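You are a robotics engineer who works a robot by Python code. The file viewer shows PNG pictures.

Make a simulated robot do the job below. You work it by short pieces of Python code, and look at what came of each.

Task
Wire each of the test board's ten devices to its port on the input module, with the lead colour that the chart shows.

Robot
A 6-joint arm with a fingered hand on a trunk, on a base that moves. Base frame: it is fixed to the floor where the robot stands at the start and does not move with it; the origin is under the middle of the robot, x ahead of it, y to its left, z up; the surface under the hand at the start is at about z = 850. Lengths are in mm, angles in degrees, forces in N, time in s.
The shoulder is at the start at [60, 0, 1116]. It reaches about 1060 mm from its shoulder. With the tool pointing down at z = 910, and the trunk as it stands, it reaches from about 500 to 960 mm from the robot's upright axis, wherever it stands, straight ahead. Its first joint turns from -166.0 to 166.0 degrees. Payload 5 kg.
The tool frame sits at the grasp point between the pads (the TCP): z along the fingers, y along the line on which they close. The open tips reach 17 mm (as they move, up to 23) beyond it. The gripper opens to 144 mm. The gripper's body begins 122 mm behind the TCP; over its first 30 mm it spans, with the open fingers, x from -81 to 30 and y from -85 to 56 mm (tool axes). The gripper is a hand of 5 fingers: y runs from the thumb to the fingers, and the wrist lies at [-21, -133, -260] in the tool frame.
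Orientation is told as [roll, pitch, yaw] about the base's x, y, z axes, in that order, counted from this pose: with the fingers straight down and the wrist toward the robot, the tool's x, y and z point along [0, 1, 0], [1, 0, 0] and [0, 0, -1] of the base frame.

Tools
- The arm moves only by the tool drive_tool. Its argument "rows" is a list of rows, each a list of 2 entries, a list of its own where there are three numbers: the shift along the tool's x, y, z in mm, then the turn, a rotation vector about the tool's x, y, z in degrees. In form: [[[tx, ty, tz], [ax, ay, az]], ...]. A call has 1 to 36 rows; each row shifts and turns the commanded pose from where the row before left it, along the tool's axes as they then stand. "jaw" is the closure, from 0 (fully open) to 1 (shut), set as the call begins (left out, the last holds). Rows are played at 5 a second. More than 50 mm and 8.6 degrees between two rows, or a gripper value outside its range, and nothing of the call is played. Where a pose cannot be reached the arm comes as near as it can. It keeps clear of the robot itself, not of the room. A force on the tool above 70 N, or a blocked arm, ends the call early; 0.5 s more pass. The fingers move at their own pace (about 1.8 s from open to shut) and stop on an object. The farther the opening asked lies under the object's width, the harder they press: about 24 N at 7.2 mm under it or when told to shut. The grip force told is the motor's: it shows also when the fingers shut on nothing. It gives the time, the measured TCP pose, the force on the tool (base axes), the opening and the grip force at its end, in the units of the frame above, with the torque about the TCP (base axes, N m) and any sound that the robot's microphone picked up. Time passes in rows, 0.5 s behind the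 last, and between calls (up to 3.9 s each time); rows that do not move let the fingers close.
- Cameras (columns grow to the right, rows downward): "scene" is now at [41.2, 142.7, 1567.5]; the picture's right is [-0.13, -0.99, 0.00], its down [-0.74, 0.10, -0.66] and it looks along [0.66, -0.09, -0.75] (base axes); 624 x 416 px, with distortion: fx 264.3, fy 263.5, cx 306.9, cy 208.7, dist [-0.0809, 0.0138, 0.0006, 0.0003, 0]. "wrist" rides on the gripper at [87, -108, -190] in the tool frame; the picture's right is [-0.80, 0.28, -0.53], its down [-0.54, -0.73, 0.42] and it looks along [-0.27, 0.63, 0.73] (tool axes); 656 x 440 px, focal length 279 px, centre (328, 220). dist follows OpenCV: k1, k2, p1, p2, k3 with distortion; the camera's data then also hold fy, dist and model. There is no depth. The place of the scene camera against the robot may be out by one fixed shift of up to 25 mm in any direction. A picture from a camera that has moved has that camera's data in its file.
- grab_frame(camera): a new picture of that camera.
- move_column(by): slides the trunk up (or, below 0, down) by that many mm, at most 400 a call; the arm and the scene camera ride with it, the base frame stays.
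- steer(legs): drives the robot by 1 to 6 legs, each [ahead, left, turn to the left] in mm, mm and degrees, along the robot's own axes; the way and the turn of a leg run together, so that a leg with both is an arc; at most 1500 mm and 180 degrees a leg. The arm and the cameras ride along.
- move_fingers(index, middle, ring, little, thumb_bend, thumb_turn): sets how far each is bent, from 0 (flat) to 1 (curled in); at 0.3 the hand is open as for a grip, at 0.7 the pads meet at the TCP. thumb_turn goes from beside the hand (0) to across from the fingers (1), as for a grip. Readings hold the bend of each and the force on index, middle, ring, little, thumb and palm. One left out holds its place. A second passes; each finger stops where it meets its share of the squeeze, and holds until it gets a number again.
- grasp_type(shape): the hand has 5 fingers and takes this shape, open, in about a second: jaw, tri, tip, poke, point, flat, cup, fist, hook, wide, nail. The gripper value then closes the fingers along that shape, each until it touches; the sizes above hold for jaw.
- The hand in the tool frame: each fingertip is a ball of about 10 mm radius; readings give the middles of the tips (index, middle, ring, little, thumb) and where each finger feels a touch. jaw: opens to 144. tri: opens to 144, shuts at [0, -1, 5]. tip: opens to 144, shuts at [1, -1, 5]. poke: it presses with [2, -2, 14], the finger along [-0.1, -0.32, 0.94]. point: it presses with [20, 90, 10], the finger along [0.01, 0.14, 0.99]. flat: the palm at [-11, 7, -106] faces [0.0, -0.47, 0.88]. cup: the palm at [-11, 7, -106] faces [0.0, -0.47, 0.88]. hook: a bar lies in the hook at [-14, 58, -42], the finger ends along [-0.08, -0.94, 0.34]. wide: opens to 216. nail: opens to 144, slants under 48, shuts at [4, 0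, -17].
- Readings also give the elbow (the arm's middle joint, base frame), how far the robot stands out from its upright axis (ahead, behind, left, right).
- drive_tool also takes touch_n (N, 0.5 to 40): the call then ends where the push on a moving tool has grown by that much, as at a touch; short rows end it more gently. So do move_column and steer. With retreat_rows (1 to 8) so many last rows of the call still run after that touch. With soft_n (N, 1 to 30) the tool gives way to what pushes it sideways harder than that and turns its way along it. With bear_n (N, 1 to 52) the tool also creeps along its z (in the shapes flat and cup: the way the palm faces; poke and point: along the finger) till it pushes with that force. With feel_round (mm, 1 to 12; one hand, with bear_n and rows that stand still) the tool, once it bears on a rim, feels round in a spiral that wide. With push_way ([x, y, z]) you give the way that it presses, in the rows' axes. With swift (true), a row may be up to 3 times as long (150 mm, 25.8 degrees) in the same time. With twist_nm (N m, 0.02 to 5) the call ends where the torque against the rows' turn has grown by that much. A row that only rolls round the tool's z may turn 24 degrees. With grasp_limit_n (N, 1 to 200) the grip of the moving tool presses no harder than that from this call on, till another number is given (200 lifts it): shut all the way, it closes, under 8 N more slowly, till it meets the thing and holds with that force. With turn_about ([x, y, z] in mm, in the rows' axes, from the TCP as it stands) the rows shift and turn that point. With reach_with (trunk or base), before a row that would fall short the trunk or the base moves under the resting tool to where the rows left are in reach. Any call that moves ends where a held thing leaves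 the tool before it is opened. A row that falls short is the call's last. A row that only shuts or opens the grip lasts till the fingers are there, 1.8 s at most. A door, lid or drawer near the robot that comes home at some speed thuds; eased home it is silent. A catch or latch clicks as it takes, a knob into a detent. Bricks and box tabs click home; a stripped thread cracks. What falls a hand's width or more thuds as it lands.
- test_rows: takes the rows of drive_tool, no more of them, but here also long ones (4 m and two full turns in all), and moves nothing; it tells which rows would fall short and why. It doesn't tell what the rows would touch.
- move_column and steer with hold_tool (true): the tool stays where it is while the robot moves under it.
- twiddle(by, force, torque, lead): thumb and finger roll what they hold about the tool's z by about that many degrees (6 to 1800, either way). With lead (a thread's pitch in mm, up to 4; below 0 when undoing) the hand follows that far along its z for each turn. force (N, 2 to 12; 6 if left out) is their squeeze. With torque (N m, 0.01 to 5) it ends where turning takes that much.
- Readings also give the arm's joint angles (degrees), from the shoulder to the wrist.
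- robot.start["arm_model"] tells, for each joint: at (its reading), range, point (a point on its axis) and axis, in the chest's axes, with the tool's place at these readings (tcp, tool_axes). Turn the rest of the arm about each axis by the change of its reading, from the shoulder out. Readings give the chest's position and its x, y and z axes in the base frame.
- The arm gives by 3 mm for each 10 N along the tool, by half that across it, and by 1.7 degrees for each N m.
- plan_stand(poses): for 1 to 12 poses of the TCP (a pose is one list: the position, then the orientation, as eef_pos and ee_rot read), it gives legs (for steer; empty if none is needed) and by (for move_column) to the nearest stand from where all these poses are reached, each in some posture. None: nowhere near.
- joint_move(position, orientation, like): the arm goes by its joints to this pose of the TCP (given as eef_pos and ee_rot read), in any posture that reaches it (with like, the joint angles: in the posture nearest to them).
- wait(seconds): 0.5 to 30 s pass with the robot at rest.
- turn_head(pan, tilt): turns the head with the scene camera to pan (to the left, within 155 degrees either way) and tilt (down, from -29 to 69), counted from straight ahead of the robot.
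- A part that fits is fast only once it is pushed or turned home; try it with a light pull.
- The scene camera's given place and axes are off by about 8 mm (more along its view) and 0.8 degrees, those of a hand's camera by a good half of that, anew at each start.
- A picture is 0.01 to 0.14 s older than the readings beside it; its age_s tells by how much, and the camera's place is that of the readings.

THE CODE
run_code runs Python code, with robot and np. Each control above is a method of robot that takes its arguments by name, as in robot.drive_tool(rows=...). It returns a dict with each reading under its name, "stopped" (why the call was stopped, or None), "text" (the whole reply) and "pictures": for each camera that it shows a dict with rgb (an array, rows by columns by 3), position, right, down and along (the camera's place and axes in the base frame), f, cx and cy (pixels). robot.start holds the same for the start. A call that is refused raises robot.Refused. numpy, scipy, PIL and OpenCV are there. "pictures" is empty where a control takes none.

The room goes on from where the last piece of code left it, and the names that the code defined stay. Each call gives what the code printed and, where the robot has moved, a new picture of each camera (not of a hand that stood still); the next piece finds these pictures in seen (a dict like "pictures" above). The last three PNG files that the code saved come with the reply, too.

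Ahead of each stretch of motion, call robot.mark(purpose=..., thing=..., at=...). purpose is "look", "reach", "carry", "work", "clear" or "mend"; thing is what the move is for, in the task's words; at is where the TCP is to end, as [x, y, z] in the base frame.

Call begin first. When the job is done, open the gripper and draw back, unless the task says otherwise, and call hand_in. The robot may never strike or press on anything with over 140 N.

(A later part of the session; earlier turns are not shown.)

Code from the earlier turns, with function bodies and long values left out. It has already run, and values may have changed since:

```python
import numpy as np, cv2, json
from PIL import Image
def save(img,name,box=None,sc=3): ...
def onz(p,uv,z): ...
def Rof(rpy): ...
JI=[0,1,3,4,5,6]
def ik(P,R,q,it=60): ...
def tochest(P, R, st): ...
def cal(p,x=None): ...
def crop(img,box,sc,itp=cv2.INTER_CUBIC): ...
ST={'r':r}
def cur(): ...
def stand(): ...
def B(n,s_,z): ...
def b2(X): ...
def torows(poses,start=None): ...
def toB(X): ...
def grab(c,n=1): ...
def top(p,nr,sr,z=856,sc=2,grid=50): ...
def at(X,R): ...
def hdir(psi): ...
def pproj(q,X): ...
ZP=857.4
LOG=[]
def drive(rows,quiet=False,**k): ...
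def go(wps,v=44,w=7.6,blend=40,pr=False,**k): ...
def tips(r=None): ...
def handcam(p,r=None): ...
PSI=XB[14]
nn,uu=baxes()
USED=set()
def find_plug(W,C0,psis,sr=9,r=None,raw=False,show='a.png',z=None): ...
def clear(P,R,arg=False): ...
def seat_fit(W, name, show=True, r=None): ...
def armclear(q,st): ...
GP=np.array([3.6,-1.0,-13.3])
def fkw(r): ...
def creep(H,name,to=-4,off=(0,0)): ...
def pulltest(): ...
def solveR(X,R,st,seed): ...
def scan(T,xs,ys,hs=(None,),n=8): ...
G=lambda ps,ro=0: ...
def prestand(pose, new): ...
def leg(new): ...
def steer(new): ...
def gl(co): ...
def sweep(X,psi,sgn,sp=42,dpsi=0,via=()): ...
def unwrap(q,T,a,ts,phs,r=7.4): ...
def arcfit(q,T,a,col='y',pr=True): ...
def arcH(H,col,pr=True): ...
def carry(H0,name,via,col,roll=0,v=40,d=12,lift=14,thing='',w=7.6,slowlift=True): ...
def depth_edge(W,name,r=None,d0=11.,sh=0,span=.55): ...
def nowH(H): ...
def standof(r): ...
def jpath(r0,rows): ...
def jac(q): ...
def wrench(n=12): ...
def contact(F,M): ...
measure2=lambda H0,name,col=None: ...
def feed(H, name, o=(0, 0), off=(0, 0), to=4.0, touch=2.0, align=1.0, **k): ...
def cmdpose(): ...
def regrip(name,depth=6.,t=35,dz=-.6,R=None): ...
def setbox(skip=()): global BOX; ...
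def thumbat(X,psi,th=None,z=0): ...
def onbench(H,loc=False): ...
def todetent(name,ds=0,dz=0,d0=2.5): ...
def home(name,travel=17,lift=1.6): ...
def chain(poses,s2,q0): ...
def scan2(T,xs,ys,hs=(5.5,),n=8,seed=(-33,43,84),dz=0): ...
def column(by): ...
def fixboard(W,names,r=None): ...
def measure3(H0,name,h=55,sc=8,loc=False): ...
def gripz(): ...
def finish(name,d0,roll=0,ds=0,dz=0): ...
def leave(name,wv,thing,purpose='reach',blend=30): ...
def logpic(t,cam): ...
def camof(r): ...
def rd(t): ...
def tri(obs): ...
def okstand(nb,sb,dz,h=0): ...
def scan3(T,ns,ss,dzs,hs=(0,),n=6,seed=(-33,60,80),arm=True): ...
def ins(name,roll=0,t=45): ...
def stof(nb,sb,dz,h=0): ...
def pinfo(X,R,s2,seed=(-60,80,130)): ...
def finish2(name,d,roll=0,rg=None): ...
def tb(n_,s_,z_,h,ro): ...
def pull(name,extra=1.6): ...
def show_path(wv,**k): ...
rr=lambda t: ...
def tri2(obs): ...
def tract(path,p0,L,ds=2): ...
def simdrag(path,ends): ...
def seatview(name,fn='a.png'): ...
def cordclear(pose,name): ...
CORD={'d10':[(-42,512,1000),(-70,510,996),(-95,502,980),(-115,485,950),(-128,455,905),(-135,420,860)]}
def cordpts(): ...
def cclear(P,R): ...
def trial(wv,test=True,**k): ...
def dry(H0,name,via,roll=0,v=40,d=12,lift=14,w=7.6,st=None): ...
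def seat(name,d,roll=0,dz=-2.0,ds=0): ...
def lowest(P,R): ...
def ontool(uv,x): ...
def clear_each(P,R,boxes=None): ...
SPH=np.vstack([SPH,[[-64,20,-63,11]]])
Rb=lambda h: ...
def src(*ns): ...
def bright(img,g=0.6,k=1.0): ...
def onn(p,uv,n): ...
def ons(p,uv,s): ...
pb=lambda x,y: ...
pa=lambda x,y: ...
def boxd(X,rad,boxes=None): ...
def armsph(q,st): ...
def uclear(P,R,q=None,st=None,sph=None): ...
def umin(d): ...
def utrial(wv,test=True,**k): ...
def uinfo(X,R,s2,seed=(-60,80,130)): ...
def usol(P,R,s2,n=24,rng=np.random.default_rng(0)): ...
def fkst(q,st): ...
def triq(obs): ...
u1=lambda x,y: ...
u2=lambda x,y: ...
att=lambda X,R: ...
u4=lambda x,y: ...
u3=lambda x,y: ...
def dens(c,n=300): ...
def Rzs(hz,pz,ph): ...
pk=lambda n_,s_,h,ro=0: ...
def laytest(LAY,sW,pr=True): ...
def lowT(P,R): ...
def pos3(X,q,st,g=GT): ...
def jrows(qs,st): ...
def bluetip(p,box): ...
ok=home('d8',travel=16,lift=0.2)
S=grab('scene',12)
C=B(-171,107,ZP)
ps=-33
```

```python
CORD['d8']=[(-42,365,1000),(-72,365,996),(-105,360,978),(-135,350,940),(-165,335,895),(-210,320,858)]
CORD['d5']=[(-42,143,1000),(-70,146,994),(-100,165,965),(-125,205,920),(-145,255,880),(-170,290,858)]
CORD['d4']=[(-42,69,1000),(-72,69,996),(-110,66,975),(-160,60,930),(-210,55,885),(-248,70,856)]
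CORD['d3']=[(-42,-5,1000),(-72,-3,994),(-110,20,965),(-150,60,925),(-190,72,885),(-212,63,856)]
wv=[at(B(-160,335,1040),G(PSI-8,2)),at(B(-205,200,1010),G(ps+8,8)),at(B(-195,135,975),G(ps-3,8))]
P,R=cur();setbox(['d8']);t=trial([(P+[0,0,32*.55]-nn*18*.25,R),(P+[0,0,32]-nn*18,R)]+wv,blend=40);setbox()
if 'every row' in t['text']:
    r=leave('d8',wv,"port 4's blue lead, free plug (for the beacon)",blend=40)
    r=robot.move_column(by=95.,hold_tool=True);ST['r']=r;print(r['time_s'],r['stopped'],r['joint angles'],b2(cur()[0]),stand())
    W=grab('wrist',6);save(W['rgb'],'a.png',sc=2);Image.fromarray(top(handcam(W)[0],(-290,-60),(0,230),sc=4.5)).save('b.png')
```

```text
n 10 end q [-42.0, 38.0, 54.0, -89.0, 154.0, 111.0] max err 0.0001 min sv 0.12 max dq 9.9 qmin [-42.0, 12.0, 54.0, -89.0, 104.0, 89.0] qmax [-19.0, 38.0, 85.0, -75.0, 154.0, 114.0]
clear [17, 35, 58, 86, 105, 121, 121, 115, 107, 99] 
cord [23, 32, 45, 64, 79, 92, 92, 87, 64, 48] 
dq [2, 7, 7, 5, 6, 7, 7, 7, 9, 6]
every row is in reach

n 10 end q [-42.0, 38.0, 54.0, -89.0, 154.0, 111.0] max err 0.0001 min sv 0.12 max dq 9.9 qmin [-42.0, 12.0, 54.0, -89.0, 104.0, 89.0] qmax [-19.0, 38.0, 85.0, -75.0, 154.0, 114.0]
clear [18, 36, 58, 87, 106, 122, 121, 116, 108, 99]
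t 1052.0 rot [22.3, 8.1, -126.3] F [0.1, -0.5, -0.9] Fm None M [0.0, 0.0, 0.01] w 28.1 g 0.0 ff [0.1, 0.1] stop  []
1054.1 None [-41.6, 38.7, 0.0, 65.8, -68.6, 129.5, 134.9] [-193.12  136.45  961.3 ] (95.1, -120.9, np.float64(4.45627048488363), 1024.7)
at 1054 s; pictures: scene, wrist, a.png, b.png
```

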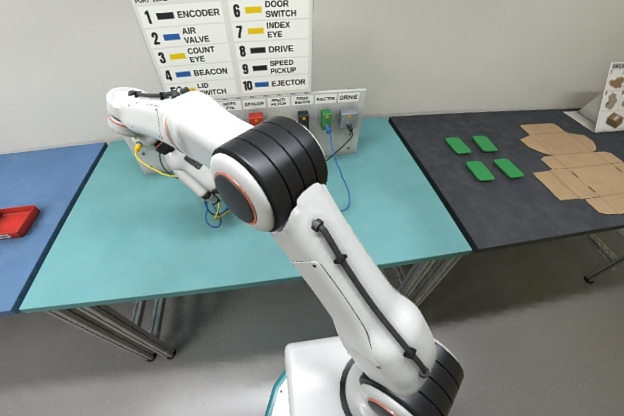

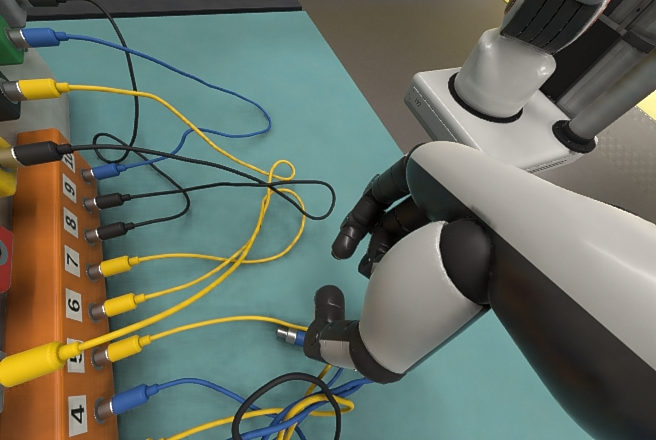

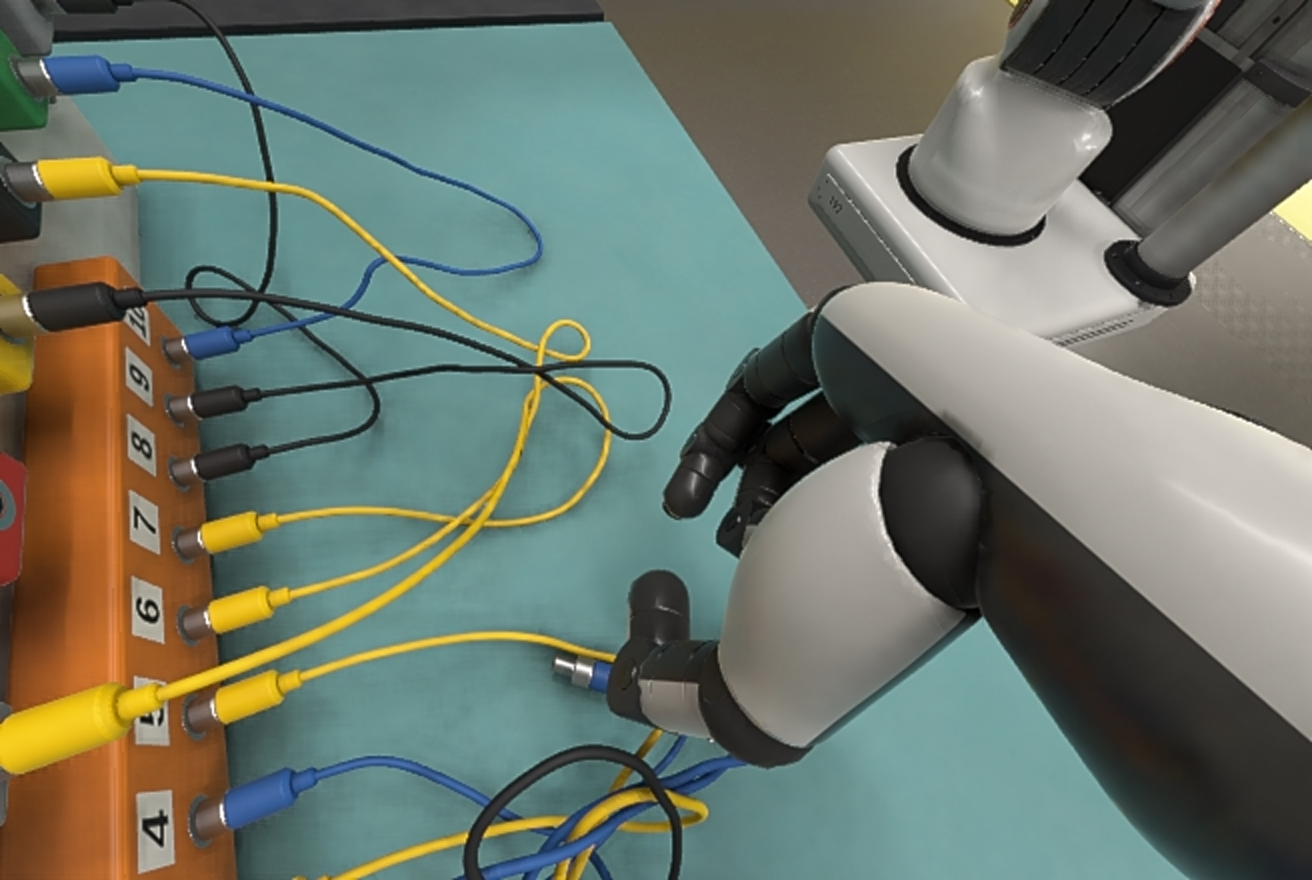

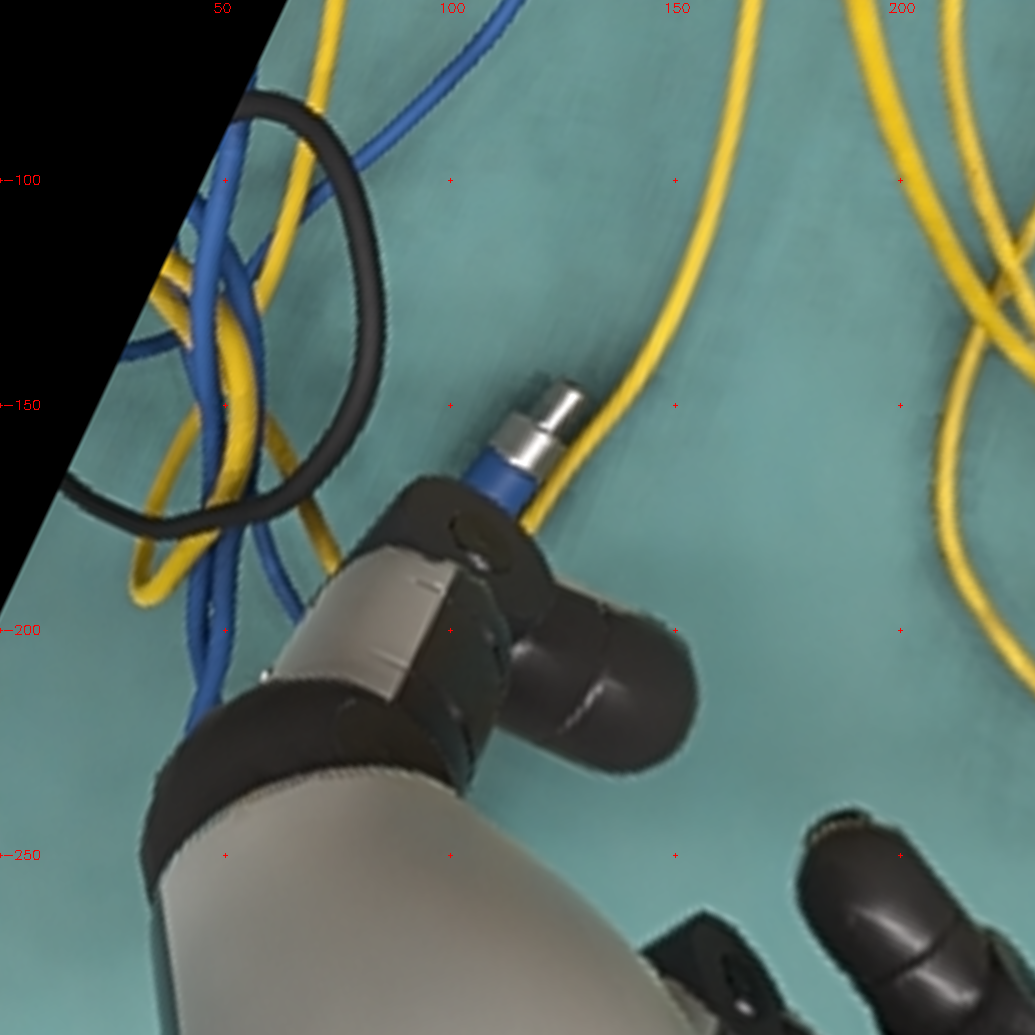

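```python
Wc=cal(handcam(W)[0]);Sc=cal(S);S2=grab('scene',10)
Image.fromarray(crop(W['rgb'],(210,310,400,440),6)).save('a.png');Image.fromarray(crop(S['rgb'],(170,115,240,210),12)).save('b.png')
C,ps=find_plug(W,B(-172,108,ZP),np.arange(-45,-15,4),5,show='c.png')
for uv in((280,322),(290,326),(300,329),(304,330)): 
    X=onz(Wc,uv,852.2);print(np.round(b2(X),1),'along %.1f right %.1f'%((X-C)@hdir(ps),(X-C)@hdir(ps-90)))
```

```text
plug [-171.89  107.65  857.4 ] psi -30.5 score 0.68
[-152.7  135.3  852.2] along 31.8 right 11.2
[-161.5  127.1  852.2] along 19.8 right 9.7
[-170.7  119.9  852.2] along 8.1 right 9.3
[-174.5  117.2  852.2] along 3.5 right 9.3
at 1054 s; pictures: a.png, b.png, c.png
```

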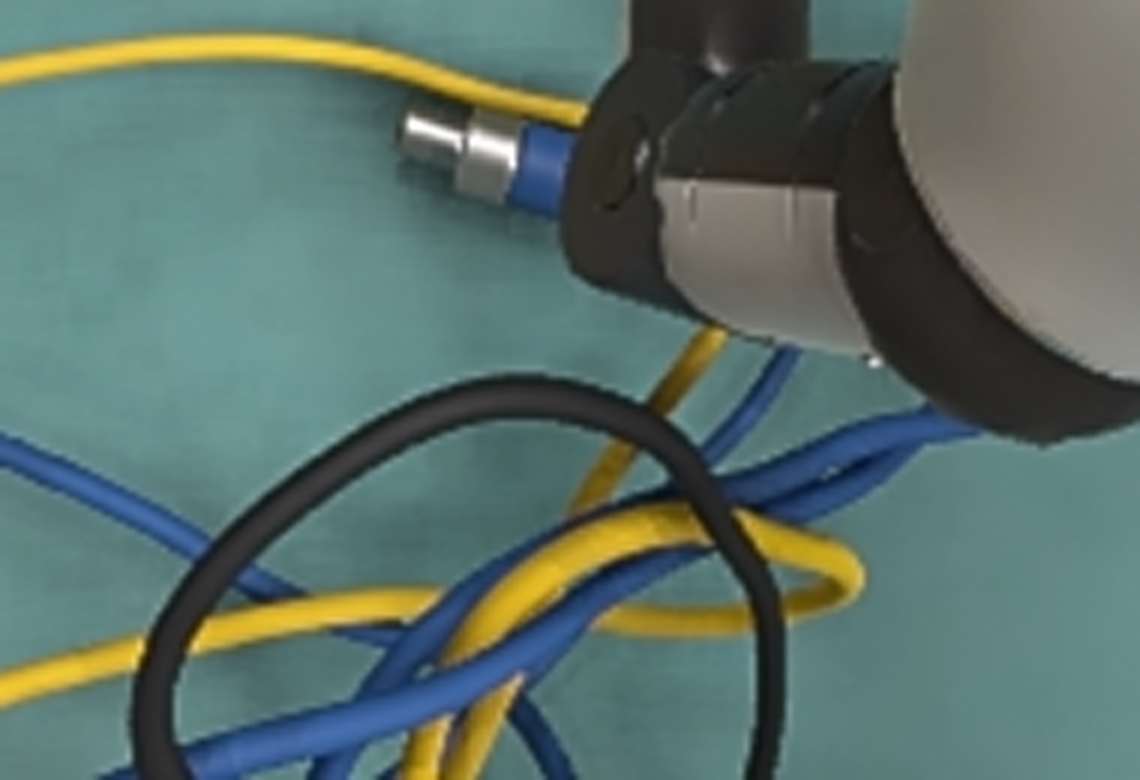

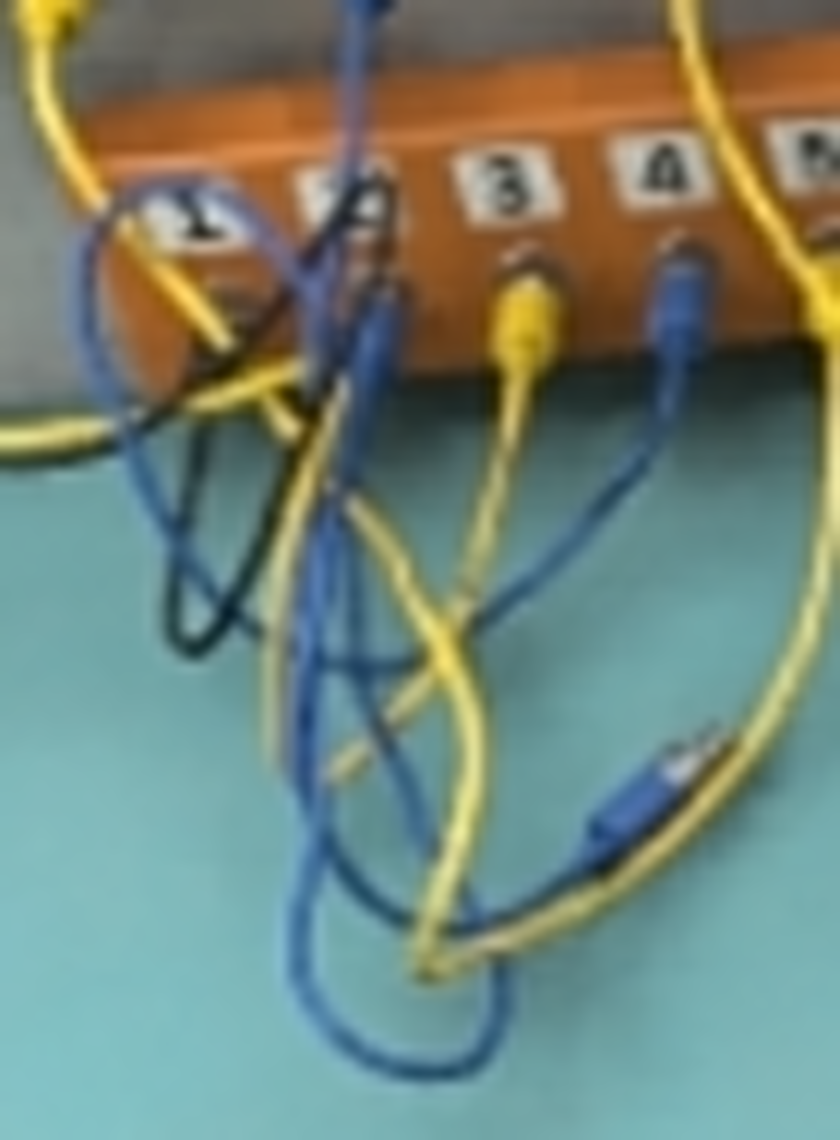

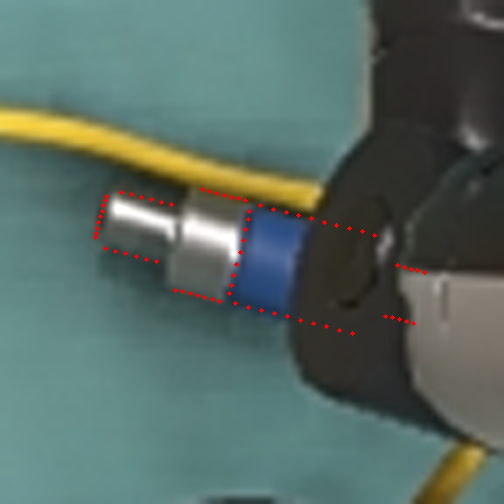

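```python
us=lambda p:np.array(p,float)/12+[170-.5,115-.5];uw=lambda p:np.array(p,float)/6+[210-.5,310-.5]
def tricurve(cw,cs,zr=(850,1030),lab=''):
    cs=us(dens(np.array(cs,float))) if len(cs)>3 else us(np.linspace(cs[0],cs[-1],100));out=[]
    for a in cw:
        e,X=min([(np.linalg.norm(cs-pproj(Sc,X[None])[0],axis=1).min(),X) for X in [onz(Wc,uw(a),z) for z in np.arange(*zr,1.)]],key=lambda o:o[0]);out.append(b2(X));print(lab,a,np.round(b2(X)).astype(int).tolist(),'%.2f'%e)
    return out
y5=tricurve([(100,55),(250,47),(380,62),(470,90),(575,110)],[(835,520),(815,620),(780,700),(740,765),(690,820),(620,875),(540,925),(450,965)],(848,900),'p5 cord')
for X in y5: print('along %.1f right %.1f'%((B(*X)-C)@hdir(ps),(B(*X)-C)@hdir(ps-90)),end='; ')
print()
bk=tricurve([(160,680),(230,565),(370,440),(520,395),(660,420),(755,570),(770,720)],[(200,415),(265,320),(320,240),(370,182),(385,230),(360,320),(300,430),(235,600)],lab='black')
ya=tricurve([(450,670),(550,570),(680,520),(790,535),(850,575)],[(345,385),(310,480),(285,580),(275,680),(278,770)],lab='yellow arch')
bl=tricurve([(200,760),(400,705),(550,630),(700,540),(880,470),(960,425)],[(355,50),(345,200),(330,400),(320,600),(315,800),(297,930),(330,1030),(430,1075),(495,1020),(480,920),(400,780),(350,600)],lab='blue d4')
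yd=tricurve([(710,340),(650,420),(590,505)],[(340,490),(400,570),(450,660),(475,780),(455,870),(425,965)],lab='yellow d3')
```

```text
p5 cord (100, 55) [-102, 155, 875] 0.06
p5 cord (250, 47) [-125, 149, 867] 0.12
p5 cord (380, 62) [-146, 139, 861] 0.06
p5 cord (470, 90) [-160, 129, 856] 0.05
p5 cord (575, 110) [-176, 118, 857] 0.15
along 84.6 right -2.1; along 62.0 right 6.2; along 39.6 right 10.1; along 22.5 right 10.1; along 2.8 right 11.1; 
black (160, 680) [-102, 72, 969] 0.08
black (230, 565) [-113, 79, 993] 0.09
black (370, 440) [-128, 84, 1001] 0.15
black (520, 395) [-143, 82, 990] 0.04
black (660, 420) [-156, 73, 982] 0.11
black (755, 570) [-159, 58, 991] 0.06
black (770, 720) [-157, 44, 975] 0.10
yellow arch (450, 670) [-129, 58, 948] 0.05
yellow arch (550, 570) [-142, 63, 959] 0.05
yellow arch (680, 520) [-157, 62, 958] 0.08
yellow arch (790, 535) [-171, 53, 944] 0.05
yellow arch (850, 575) [-182, 41, 910] 0.04
blue d4 (200, 760) [-104, 64, 973] 0.10
blue d4 (400, 705) [-122, 58, 950] 0.08
blue d4 (550, 630) [-143, 47, 863] 0.06
blue d4 (700, 540) [-161, 56, 936] 0.10
blue d4 (880, 470) [-194, 49, 901] 0.12
blue d4 (960, 425) [-208, 49, 900] 0.04
yellow d3 (710, 340) [-181, 74, 874] 0.06
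yellow d3 (650, 420) [-161, 71, 930] 0.05
yellow d3 (590, 505) [-150, 65, 930] 0.06
at 1054 s; pictures: none, as the robot has not moved
```

```python
CORD['bk']=[tuple(x) for x in bk];CORD['ya']=[tuple(x) for x in ya];CORD['d4']=[(-42,69,1000),(-75,67,992),(-104,64,973),(-122,58,950),(-161,56,936),(-194,49,901),(-240,55,870)]
CORD['d3']=[(-42,-5,1000),(-100,25,965),(-150,65,930),(-165,72,915),(-181,74,874),(-212,63,860)]
CORD['d5']=[(-42,143,1000),(-70,146,994),(-105,165,965),(-135,200,925),(-155,250,880),(-170,290,858)]
def cdet(P,R):
    X=toB(P+SPH[:,:3]@R.T);out={}
    for k,c in CORD.items():
        c=np.array(c,float);pts=np.vstack([np.linspace(a,b,5) for a,b in zip(c[:-1],c[1:])]);d=(np.linalg.norm(X[:,None]-pts[None],axis=2)-SPH[:,3:4]-2)
        if d.min()<8: out[k]=(int(d.min()),int(np.unravel_index(d.argmin(),d.shape)[0]))
    return out
fw,rt=hdir(ps),hdir(ps-90);pc=lambda a,r_,z,ro,dp=0:at(np.r_[(C+fw*a+rt*r_)[:2],z],G(ps-3+dp,ro))
for a,r_,z,ro,dp in((20,55,935,12,0),(45,40,895,14,0),(50,10,885,14,0),(50,-15,880,14,0),(50,-15,861,14,0),(50,-15,861,14,20),(46,1,862,12,0),(25,1,861,10,0),(0,1,859,8,0),(0,1,859,4,0),(0,1,859,8,12)):
    p=pc(a,r_,z,ro,dp);q,e,sv=ik(*tochest(*p,stand()),ST['r']['joint angles']);print((a,r_,z,ro,dp),np.round(q[JI]).astype(int).tolist(),'sv%.2f'%sv,'rigid',int(clear(*p)),'arm',int(armclear(q,stand())),cdet(*p))
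```

```text
(20, 55, 935, 12, 0) [-39, 34, 78, -58, 110, 145] sv0.29 rigid 99 arm 155 {}
(45, 40, 895, 14, 0) [-37, 38, 77, -55, 103, 149] sv0.29 rigid 70 arm 114 {'bk': (5, 7)}
(50, 10, 885, 14, 0) [-38, 44, 68, -57, 106, 147] sv0.26 rigid 48 arm 91 {'d4': (5, 6), 'bk': (-20, 7), 'ya': (6, 6)}
(50, -15, 880, 14, 0) [-38, 49, 61, -58, 110, 144] sv0.23 rigid 32 arm 79 {'d4': (-14, 6), 'd3': (5, 6), 'bk': (-17, 8), 'ya': (-1, 6)}
(50, -15, 861, 14, 0) [-38, 50, 62, -57, 108, 146] sv0.23 rigid 31 arm 71 {'d4': (-15, 7), 'd3': (0, 7), 'bk': (-19, 8), 'ya': (-13, 7)}
(50, -15, 861, 14, 20) [-39, 42, 76, -56, 90, 141] sv0.29 rigid 46 arm 96 {'d4': (-10, 6), 'd3': (-9, 6), 'bk': (-22, 8), 'ya': (-18, 7)}
(46, 1, 862, 12, 0) [-38, 49, 65, -58, 109, 146] sv0.24 rigid 44 arm 79 {'d4': (-3, 7), 'd3': (2, 7), 'bk': (-26, 8), 'ya': (-14, 7)}
(25, 1, 861, 10, 0) [-40, 49, 64, -59, 112, 145] sv0.24 rigid 60 arm 88 {'d4': (-11, 6), 'd3': (-14, 6), 'bk': (-23, 8), 'ya': (-27, 7)}
(0, 1, 859, 8, 0) [-42, 50, 63, -61, 116, 144] sv0.23 rigid 70 arm 101 {'d4': (-10, 6), 'd3': (-4, 6), 'bk': (-8, 7), 'ya': (-16, 7)}
(0, 1, 859, 4, 0) [-43, 54, 58, -66, 124, 138] sv0.20 rigid 62 arm 93 {'d4': (-6, 7), 'd3': (0, 6), 'bk': (-12, 8), 'ya': (-13, 7)}
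(0, 1, 859, 8, 12) [-44, 45, 72, -60, 105, 143] sv0.27 rigid 81 arm 123 {'d4': (-13, 6), 'd3': (3, 6), 'bk': (0, 7), 'ya': (-14, 6)}
at 1054 s; pictures: none, as the robot has not moved
```

```python
wv=[pc(22,55,938,12,4),pc(46,40,897,13,8),pc(50,10,884,13,8),pc(50,-13,880,13,8)];t=trial(wv,v=22,blend=14)
if 'every row' in t['text']:
    robot.mark(purpose='reach',thing="port 4's blue lead, free plug (for the beacon)",at=pc(0,0,ZP,5)[0].tolist())
    r=go(wv,v=22,blend=14,jaw=0.95);tips();W=grab('wrist',4);C2,ps2=find_plug(W,C,np.arange(ps-12,ps+13,4),6);save(W['rgb'],'b.png',box=(230,210,420,400),sc=5)
```

```text
n 8 end q [-39.0, 46.0, 66.0, -58.0, 104.0, 141.0] max err 0.0001 min sv 0.24 max dq 9.8 qmin [-41.0, 33.0, 66.0, -65.0, 100.0, 138.0] qmax [-38.0, 46.0, 81.0, -57.0, 123.0, 145.0]
clear [98, 100, 98, 89, 73, 58, 44, 38] 
cord [17, 13, 16, 7, 4, -14, -21, -16] 
dq [6, 9, 7, 4, 2, 4, 5, 2]
every row is in reach

t 1056.3 rot [21.6, 13.2, -115.7] F [0.0, 0.5, 0.5] Fm None M [0.01, -0.02, 0.01] w 7.2 g 0.1 ff [0.0, 0.0] stop  []
TCP [-120.23  125.98  868.3 ] tipsB [-129.82  140.48  881.49] [-118.56  115.05  889.98] touch [] B
plug [-169.7   118.56  857.4 ] psi -27.1 score 0.44
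at 1057 s; pictures: scene, wrist, a.png, b.png
```

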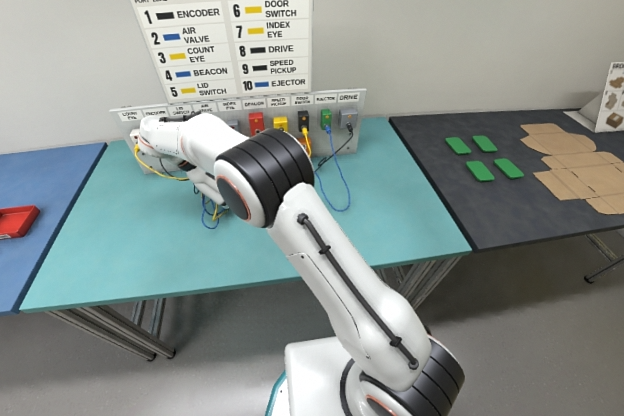

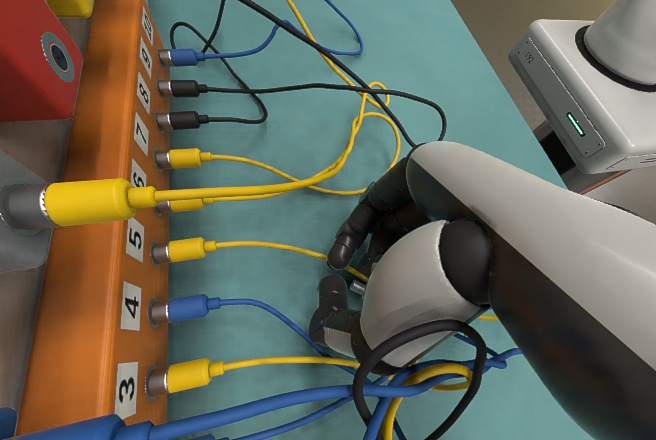

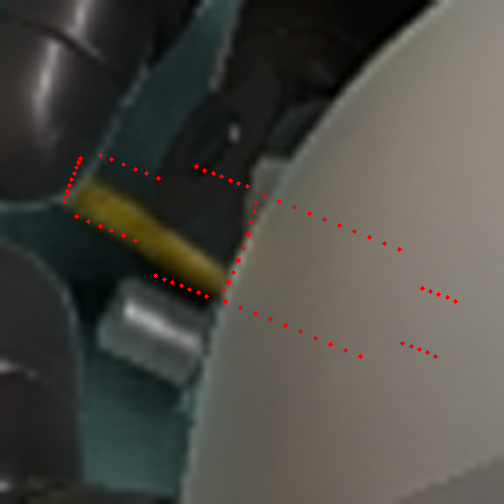

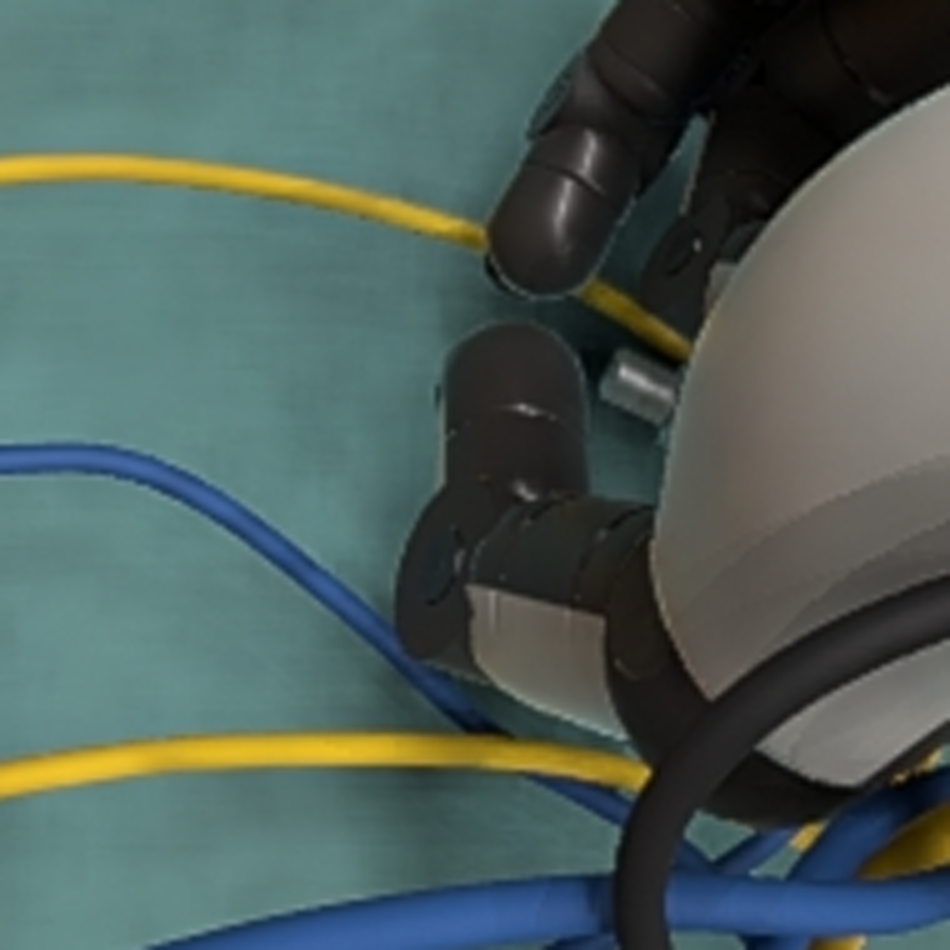

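```python
Wc=cal(handcam(W)[0]);ar=lambda X:np.round([(X-C)@fw,(X-C)@rt,X[2]],1)
for uv,z in(((230+470/5,210+235/5),865),((230+600/5,210+295/5),861),((230+680/5,210+345/5),859),((230+612/5,210+372/5),ZP)): print(ar(onz(Wc,np.array(uv)-.5,z)))
P,R=cur();it=P+R@np.array(ST['r']['fingertips'][0]);print('index',ar(it))
dr=-2.5-ar(it)[1];dz=862.2-it[2]
r=go([(P+rt*dr+[0,0,dz*.35],R),(P+rt*dr+[0,0,dz],R)],v=5,touch_n=2.5,blend=3);tips();P,R=cur();print('index',ar(P+R@np.array(r['fingertips'][0])),r['finger forces'])
W=grab('wrist',3);save(W['rgb'],'b.png',box=(230,210,420,400),sc=5)
```

```text
[ 62.7   1.5 865. ]
[ 37.5   2.9 861. ]
[ 20.9   1.5 859. ]
[ 30.1  -7.7 857.4]
index [ 53.3   2.  881.5]
t 1059.0 rot [21.8, 13.1, -115.6] F [1.0, 0.1, 2.2] Fm None M [-0.02, 0.05, 0.05] w 7.0 g 0.1 ff [0.0, 0.0] stop stopped in row 6: the force on the tool changed by as much as was aske []
TCP [-117.47  121.12  851.1 ] tipsB [-126.49  134.87  863.92] [-115.85  110.12  872.74] touch [] B
index [ 52.7  -4.5 863.9] [0.0, 0.1, 0.1, 0.0, 0.0, 0.0]
at 1059 s; pictures: scene, wrist, b.png
```

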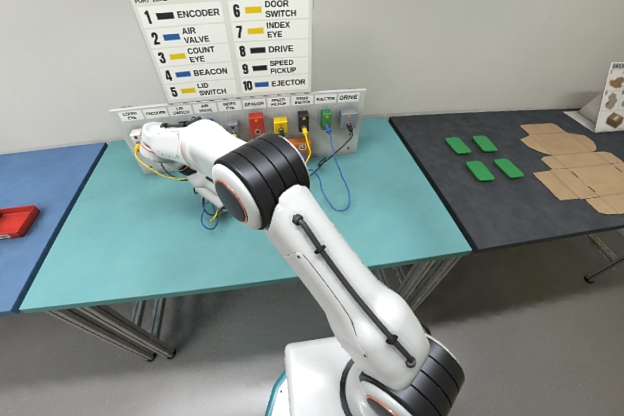

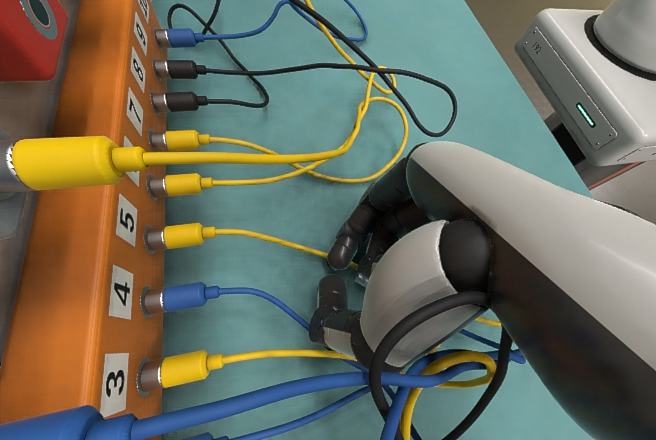

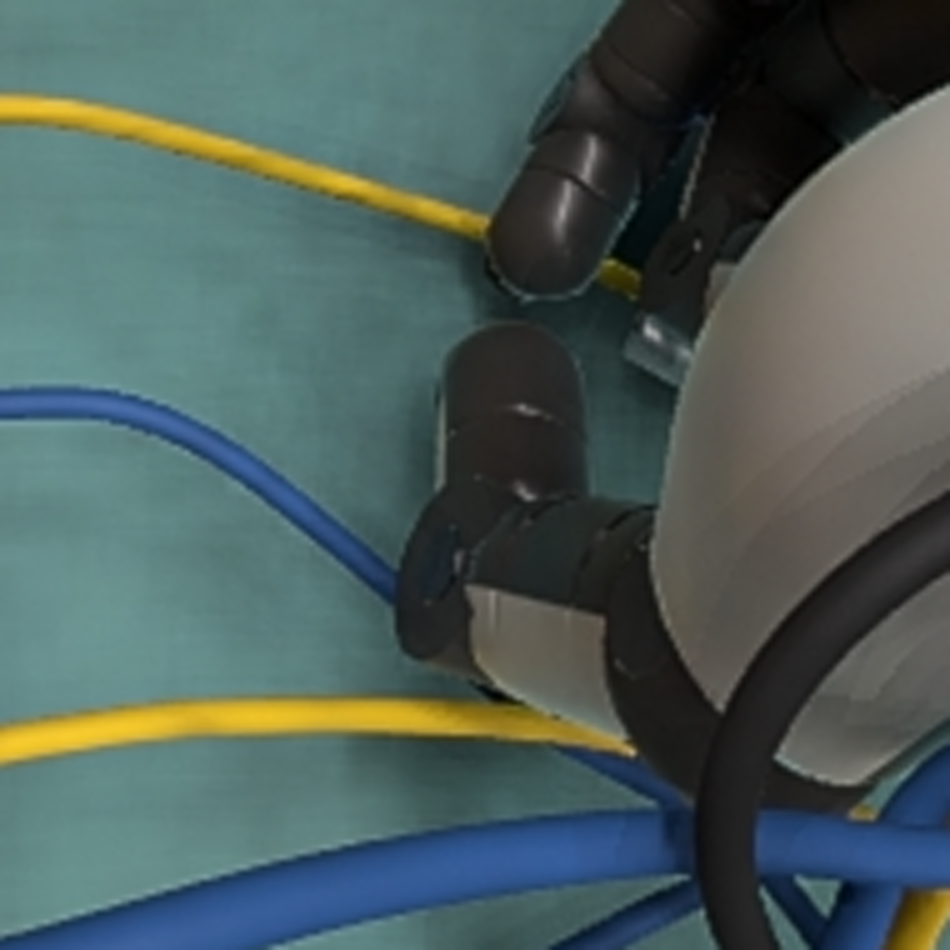

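```python
W=grab('wrist',8);Wc=cal(handcam(W)[0]);u5=lambda x,y:np.array([230+x/5-.5,210+y/5-.5])
for uv,z in(((200,150),866),((350,185),857),((480,222),852.5),((615,275),852.5),((634,335),ZP),((680,362),ZP)): print(uv,ar(onz(Wc,u5(*uv),z)))
P,R=cur();print('index',ar(P+R@np.array(ST['r']['fingertips'][0])),'thumb',ar(P+R@np.array(ST['r']['fingertips'][4])))
for nm in('p5','p4','p3'): print(nm,depth_edge(W,nm),end=' ');seat_fit(W,nm,show=False)
Image.fromarray(crop(bright(W['rgb'],.7,1.6),(305,230,385,310),12)).save('b.png')
```

```text
(200, 150) [108.7 -16.2 866. ]
(350, 185) [ 85.6  -7.8 857. ]
(480, 222) [ 63.2  -2.4 852.5]
(615, 275) [ 38.4  -0.7 852.5]
(634, 335) [ 32.2 -10.5 857.4]
(680, 362) [ 23.6 -11.3 857.4]
index [ 52.7  -4.5 863.9] thumb [ 46.9 -30.8 872.7]
p5 12.6 seat: depth 12.2 nose-left -0.9 shift -0.3 score 0.68
p4 12.5 seat: depth 12.6 nose-left -0.6 shift -1.3 score 0.44
p3 12.7 seat: depth 13.1 nose-left -1.3 shift -0.7 score 0.66
at 1059 s; pictures: b.png
```

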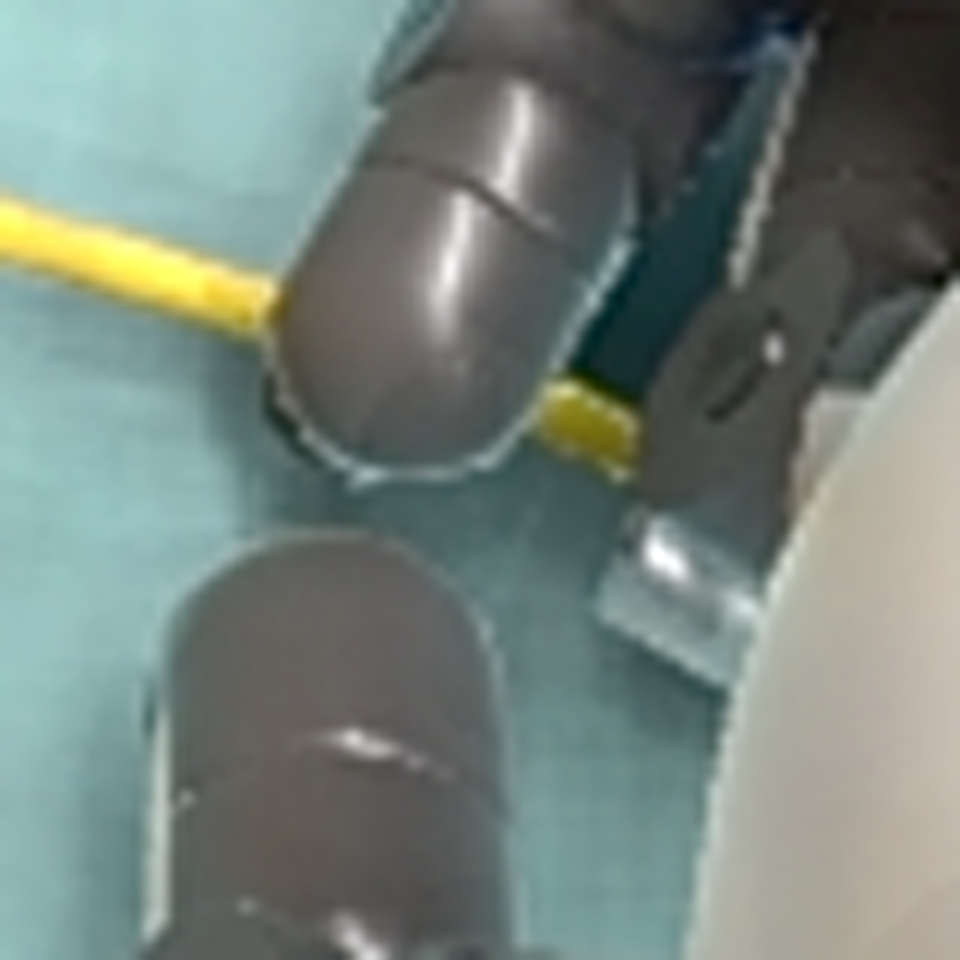

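```python
P,R=cur();robot.mark(purpose='mend',thing="move port 5's cord away from the last plug",at=(P+rt*14).tolist())
r=go([(P+[0,0,5]-rt*1,R),(P+[0,0,5]-rt*7+fw*1,R),(P-rt*7.5+fw*1+[0,0,-4.5],R)],v=3.5,blend=2,jaw=0.99,touch_n=4);tips();P,R=cur();print('index',ar(P+R@np.array(r['fingertips'][0])),r['finger forces'])
W=grab('wrist',4);Wc=cal(handcam(W)[0]);Image.fromarray(crop(bright(W['rgb'],.7,1.6),(295,225,385,315),11)).save('b.png')
```

```text
t 1060.8 rot [21.8, 13.1, -115.6] F [1.1, 0.4, 2.1] Fm None M [-0.01, 0.05, 0.03] w 0.0 g 24.4 ff [0.0, 0.0] stop  []
TCP [-113.12  115.49  847.2 ] tipsB [-119.37  123.65  861.93] [-114.44  109.99  866.86] touch [] B
index [ 51.9 -17.8 861.9] [0.0, 0.1, 0.0, 0.0, 0.0, 0.1]
at 1063 s; pictures: scene, wrist, b.png
```

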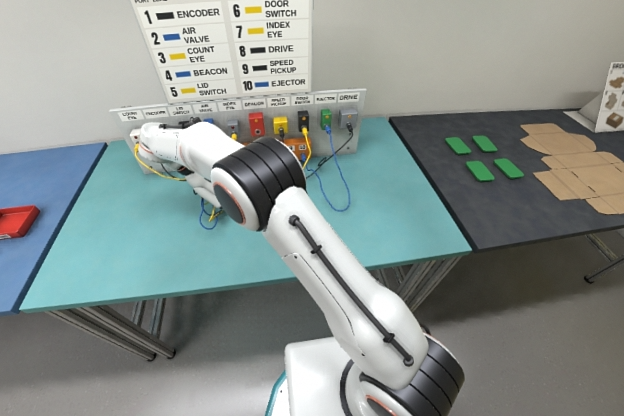

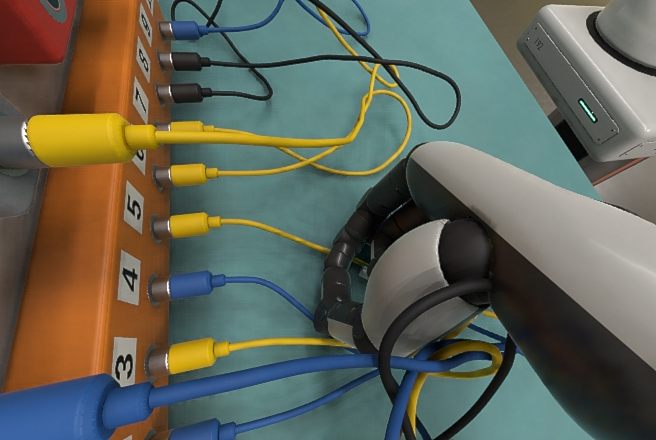

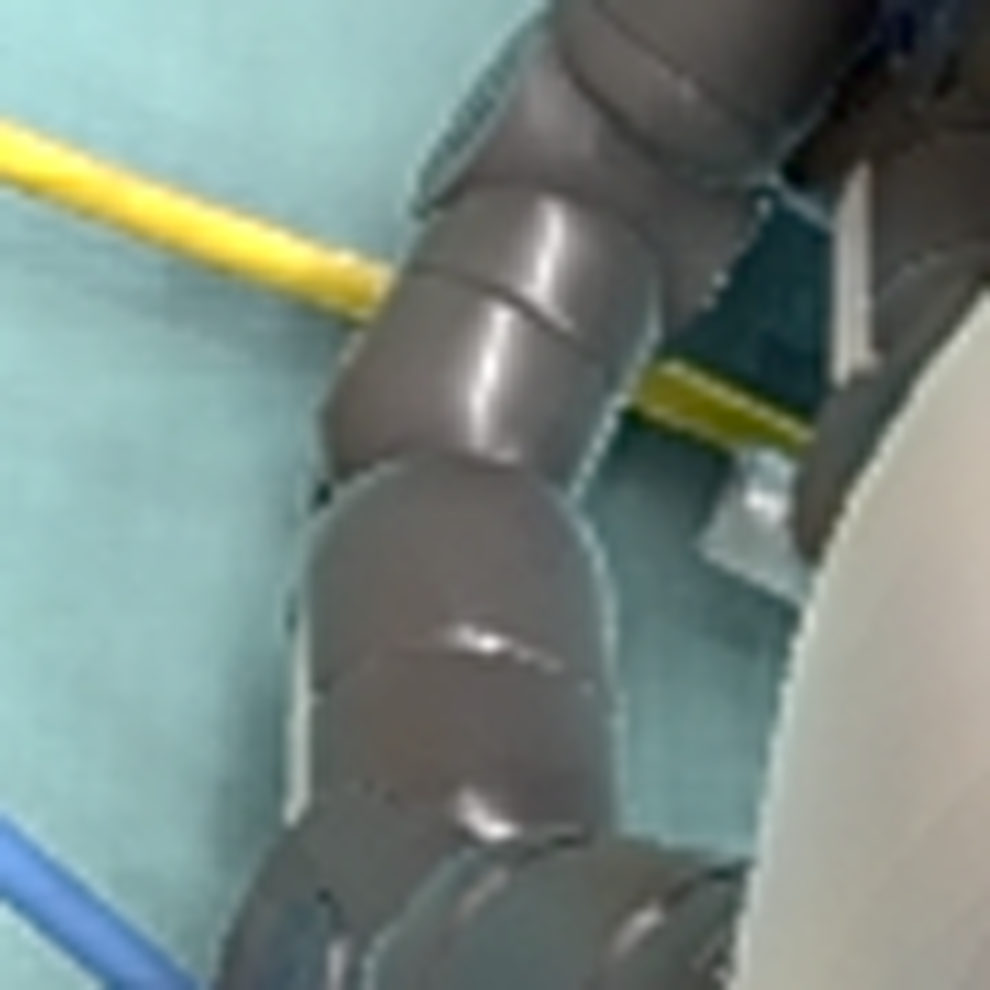

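```python
P,R=cur();print(ar(P+R@GP))
pp=[pc(50,-20,861.6,11.5,7),pc(49,-15,861.8,9.5,6),pc(47,-11,861.4,8,5),pc(44,-10,861.4,8,4)]
r=drive(torows(pp),jaw=0.8);tips();P,R=cur();print('index',ar(P+R@np.array(r['fingertips'][0])),'thumb',ar(P+R@np.array(r['fingertips'][4])),r['finger forces'])
W=grab('wrist',4);Wc=cal(handcam(W)[0]);Image.fromarray(crop(bright(W['rgb'],.7,1.6),(295,225,385,315),11)).save('b.png')
```

```text
[ 50.8 -25.8 860.8]
t 1066.2 rot [22.2, 7.9, -118.5] F [6.9, 0.9, 2.9] Fm None M [-0.08, 0.1, 0.15] w 34.1 g 0.1 ff [0.1, 0.0] stop  []
TCP [-127.56  122.78  847.8 ] tipsB [-146.84  145.27  860.38] [-115.62   99.97  869.18] touch [] B
index [ 42.3  15.8 860.4] thumb [ 41.1 -39.2 869.2] [0.1, 0.0, 0.1, 0.0, 0.0, 0.1]
at 1067 s; pictures: scene, wrist, b.png
```

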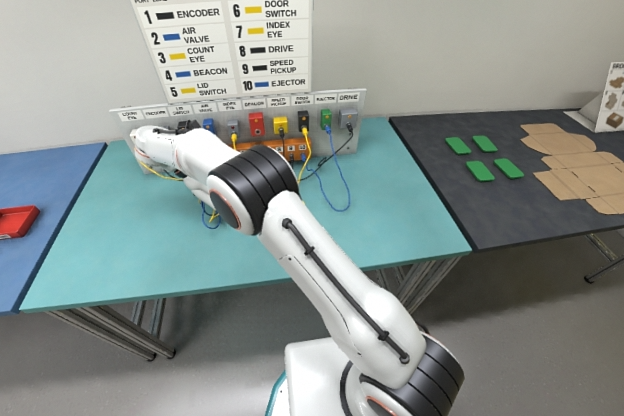

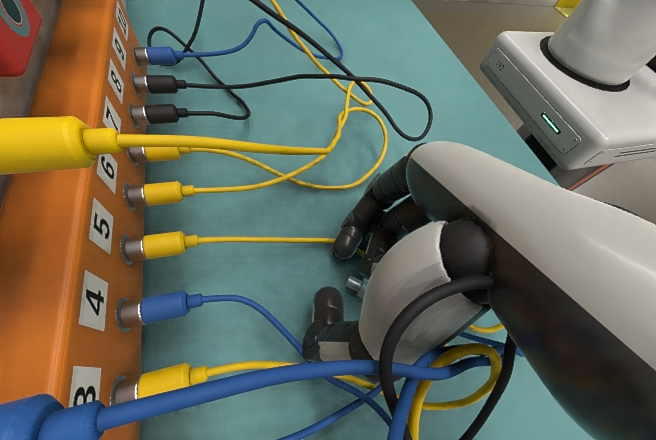

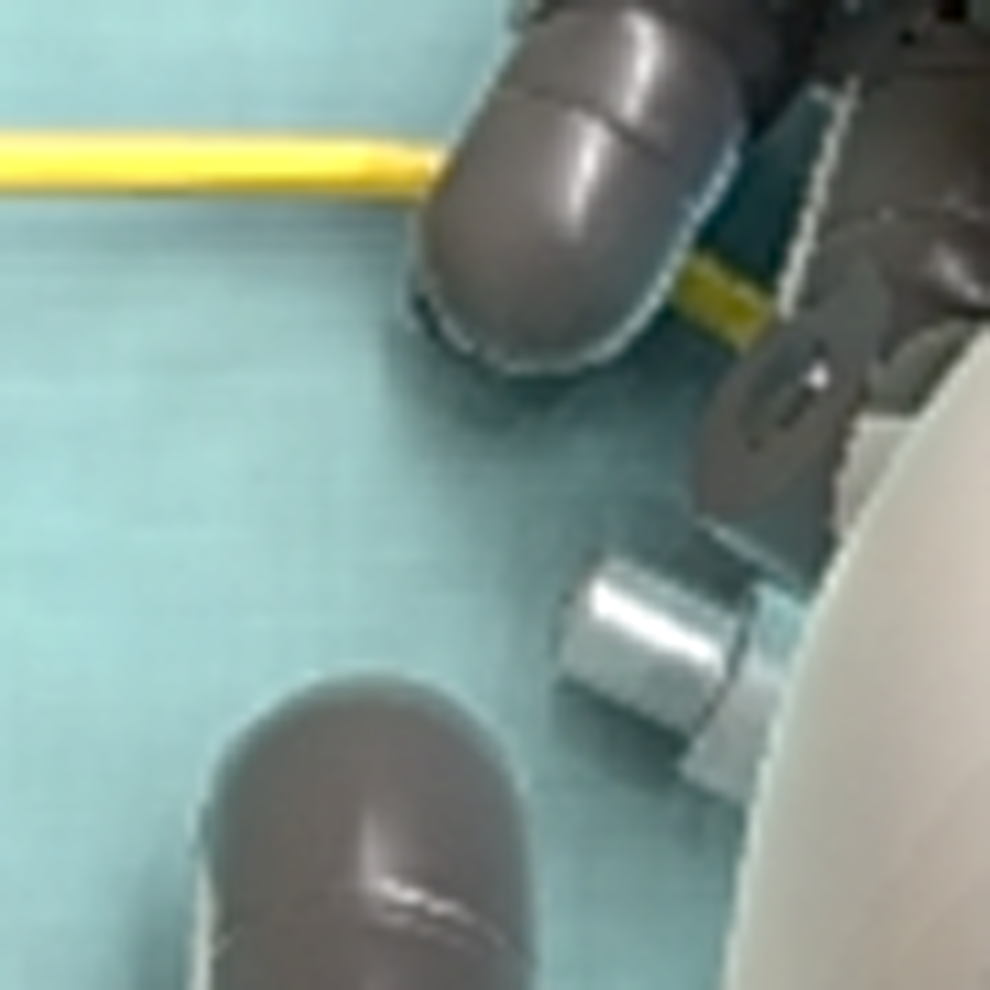

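```python
P,R=cur();r=drive(torows([(P+fw*2.0+[0,0,.8],R),(P+fw*2.5-rt*.5+[0,0,2.2],R),(P+fw*2.5-rt*.5+[0,0,2.2],R),(P+fw*2.5-rt*.5+[0,0,2.2],R)]));tips();P,R=cur();print('index',ar(P+R@np.array(r['fingertips'][0])),'GP',ar(P+R@GP))
W=grab('wrist',4);Wc=cal(handcam(W)[0]);Image.fromarray(crop(bright(W['rgb'],.7,1.6),(295,225,385,315),11)).save('b.png')
print('p5',depth_edge(W,'p5'),'p4',depth_edge(W,'p4'),'p6',depth_edge(W,'p6'))
```

```text
t 1068.0 rot [22.0, 8.0, -119.0] F [2.1, 0.1, 1.6] Fm [2.24, 0.18, 2.5] M [-0.02, 0.01, 0.07] w 28.5 g 0.2 ff [0.1, 0.1] stop  []
TCP [-127.88  126.17  849.  ] tipsB [-145.09  146.83  860.53] [-118.19  103.71  869.97] touch [] B
index [ 44.7  16.1 860.5] GP [ 44.9  -9.8 862.7]
p5 10.6 p4 11.1 p6 10.9
at 1068 s; pictures: scene, wrist, b.png
```

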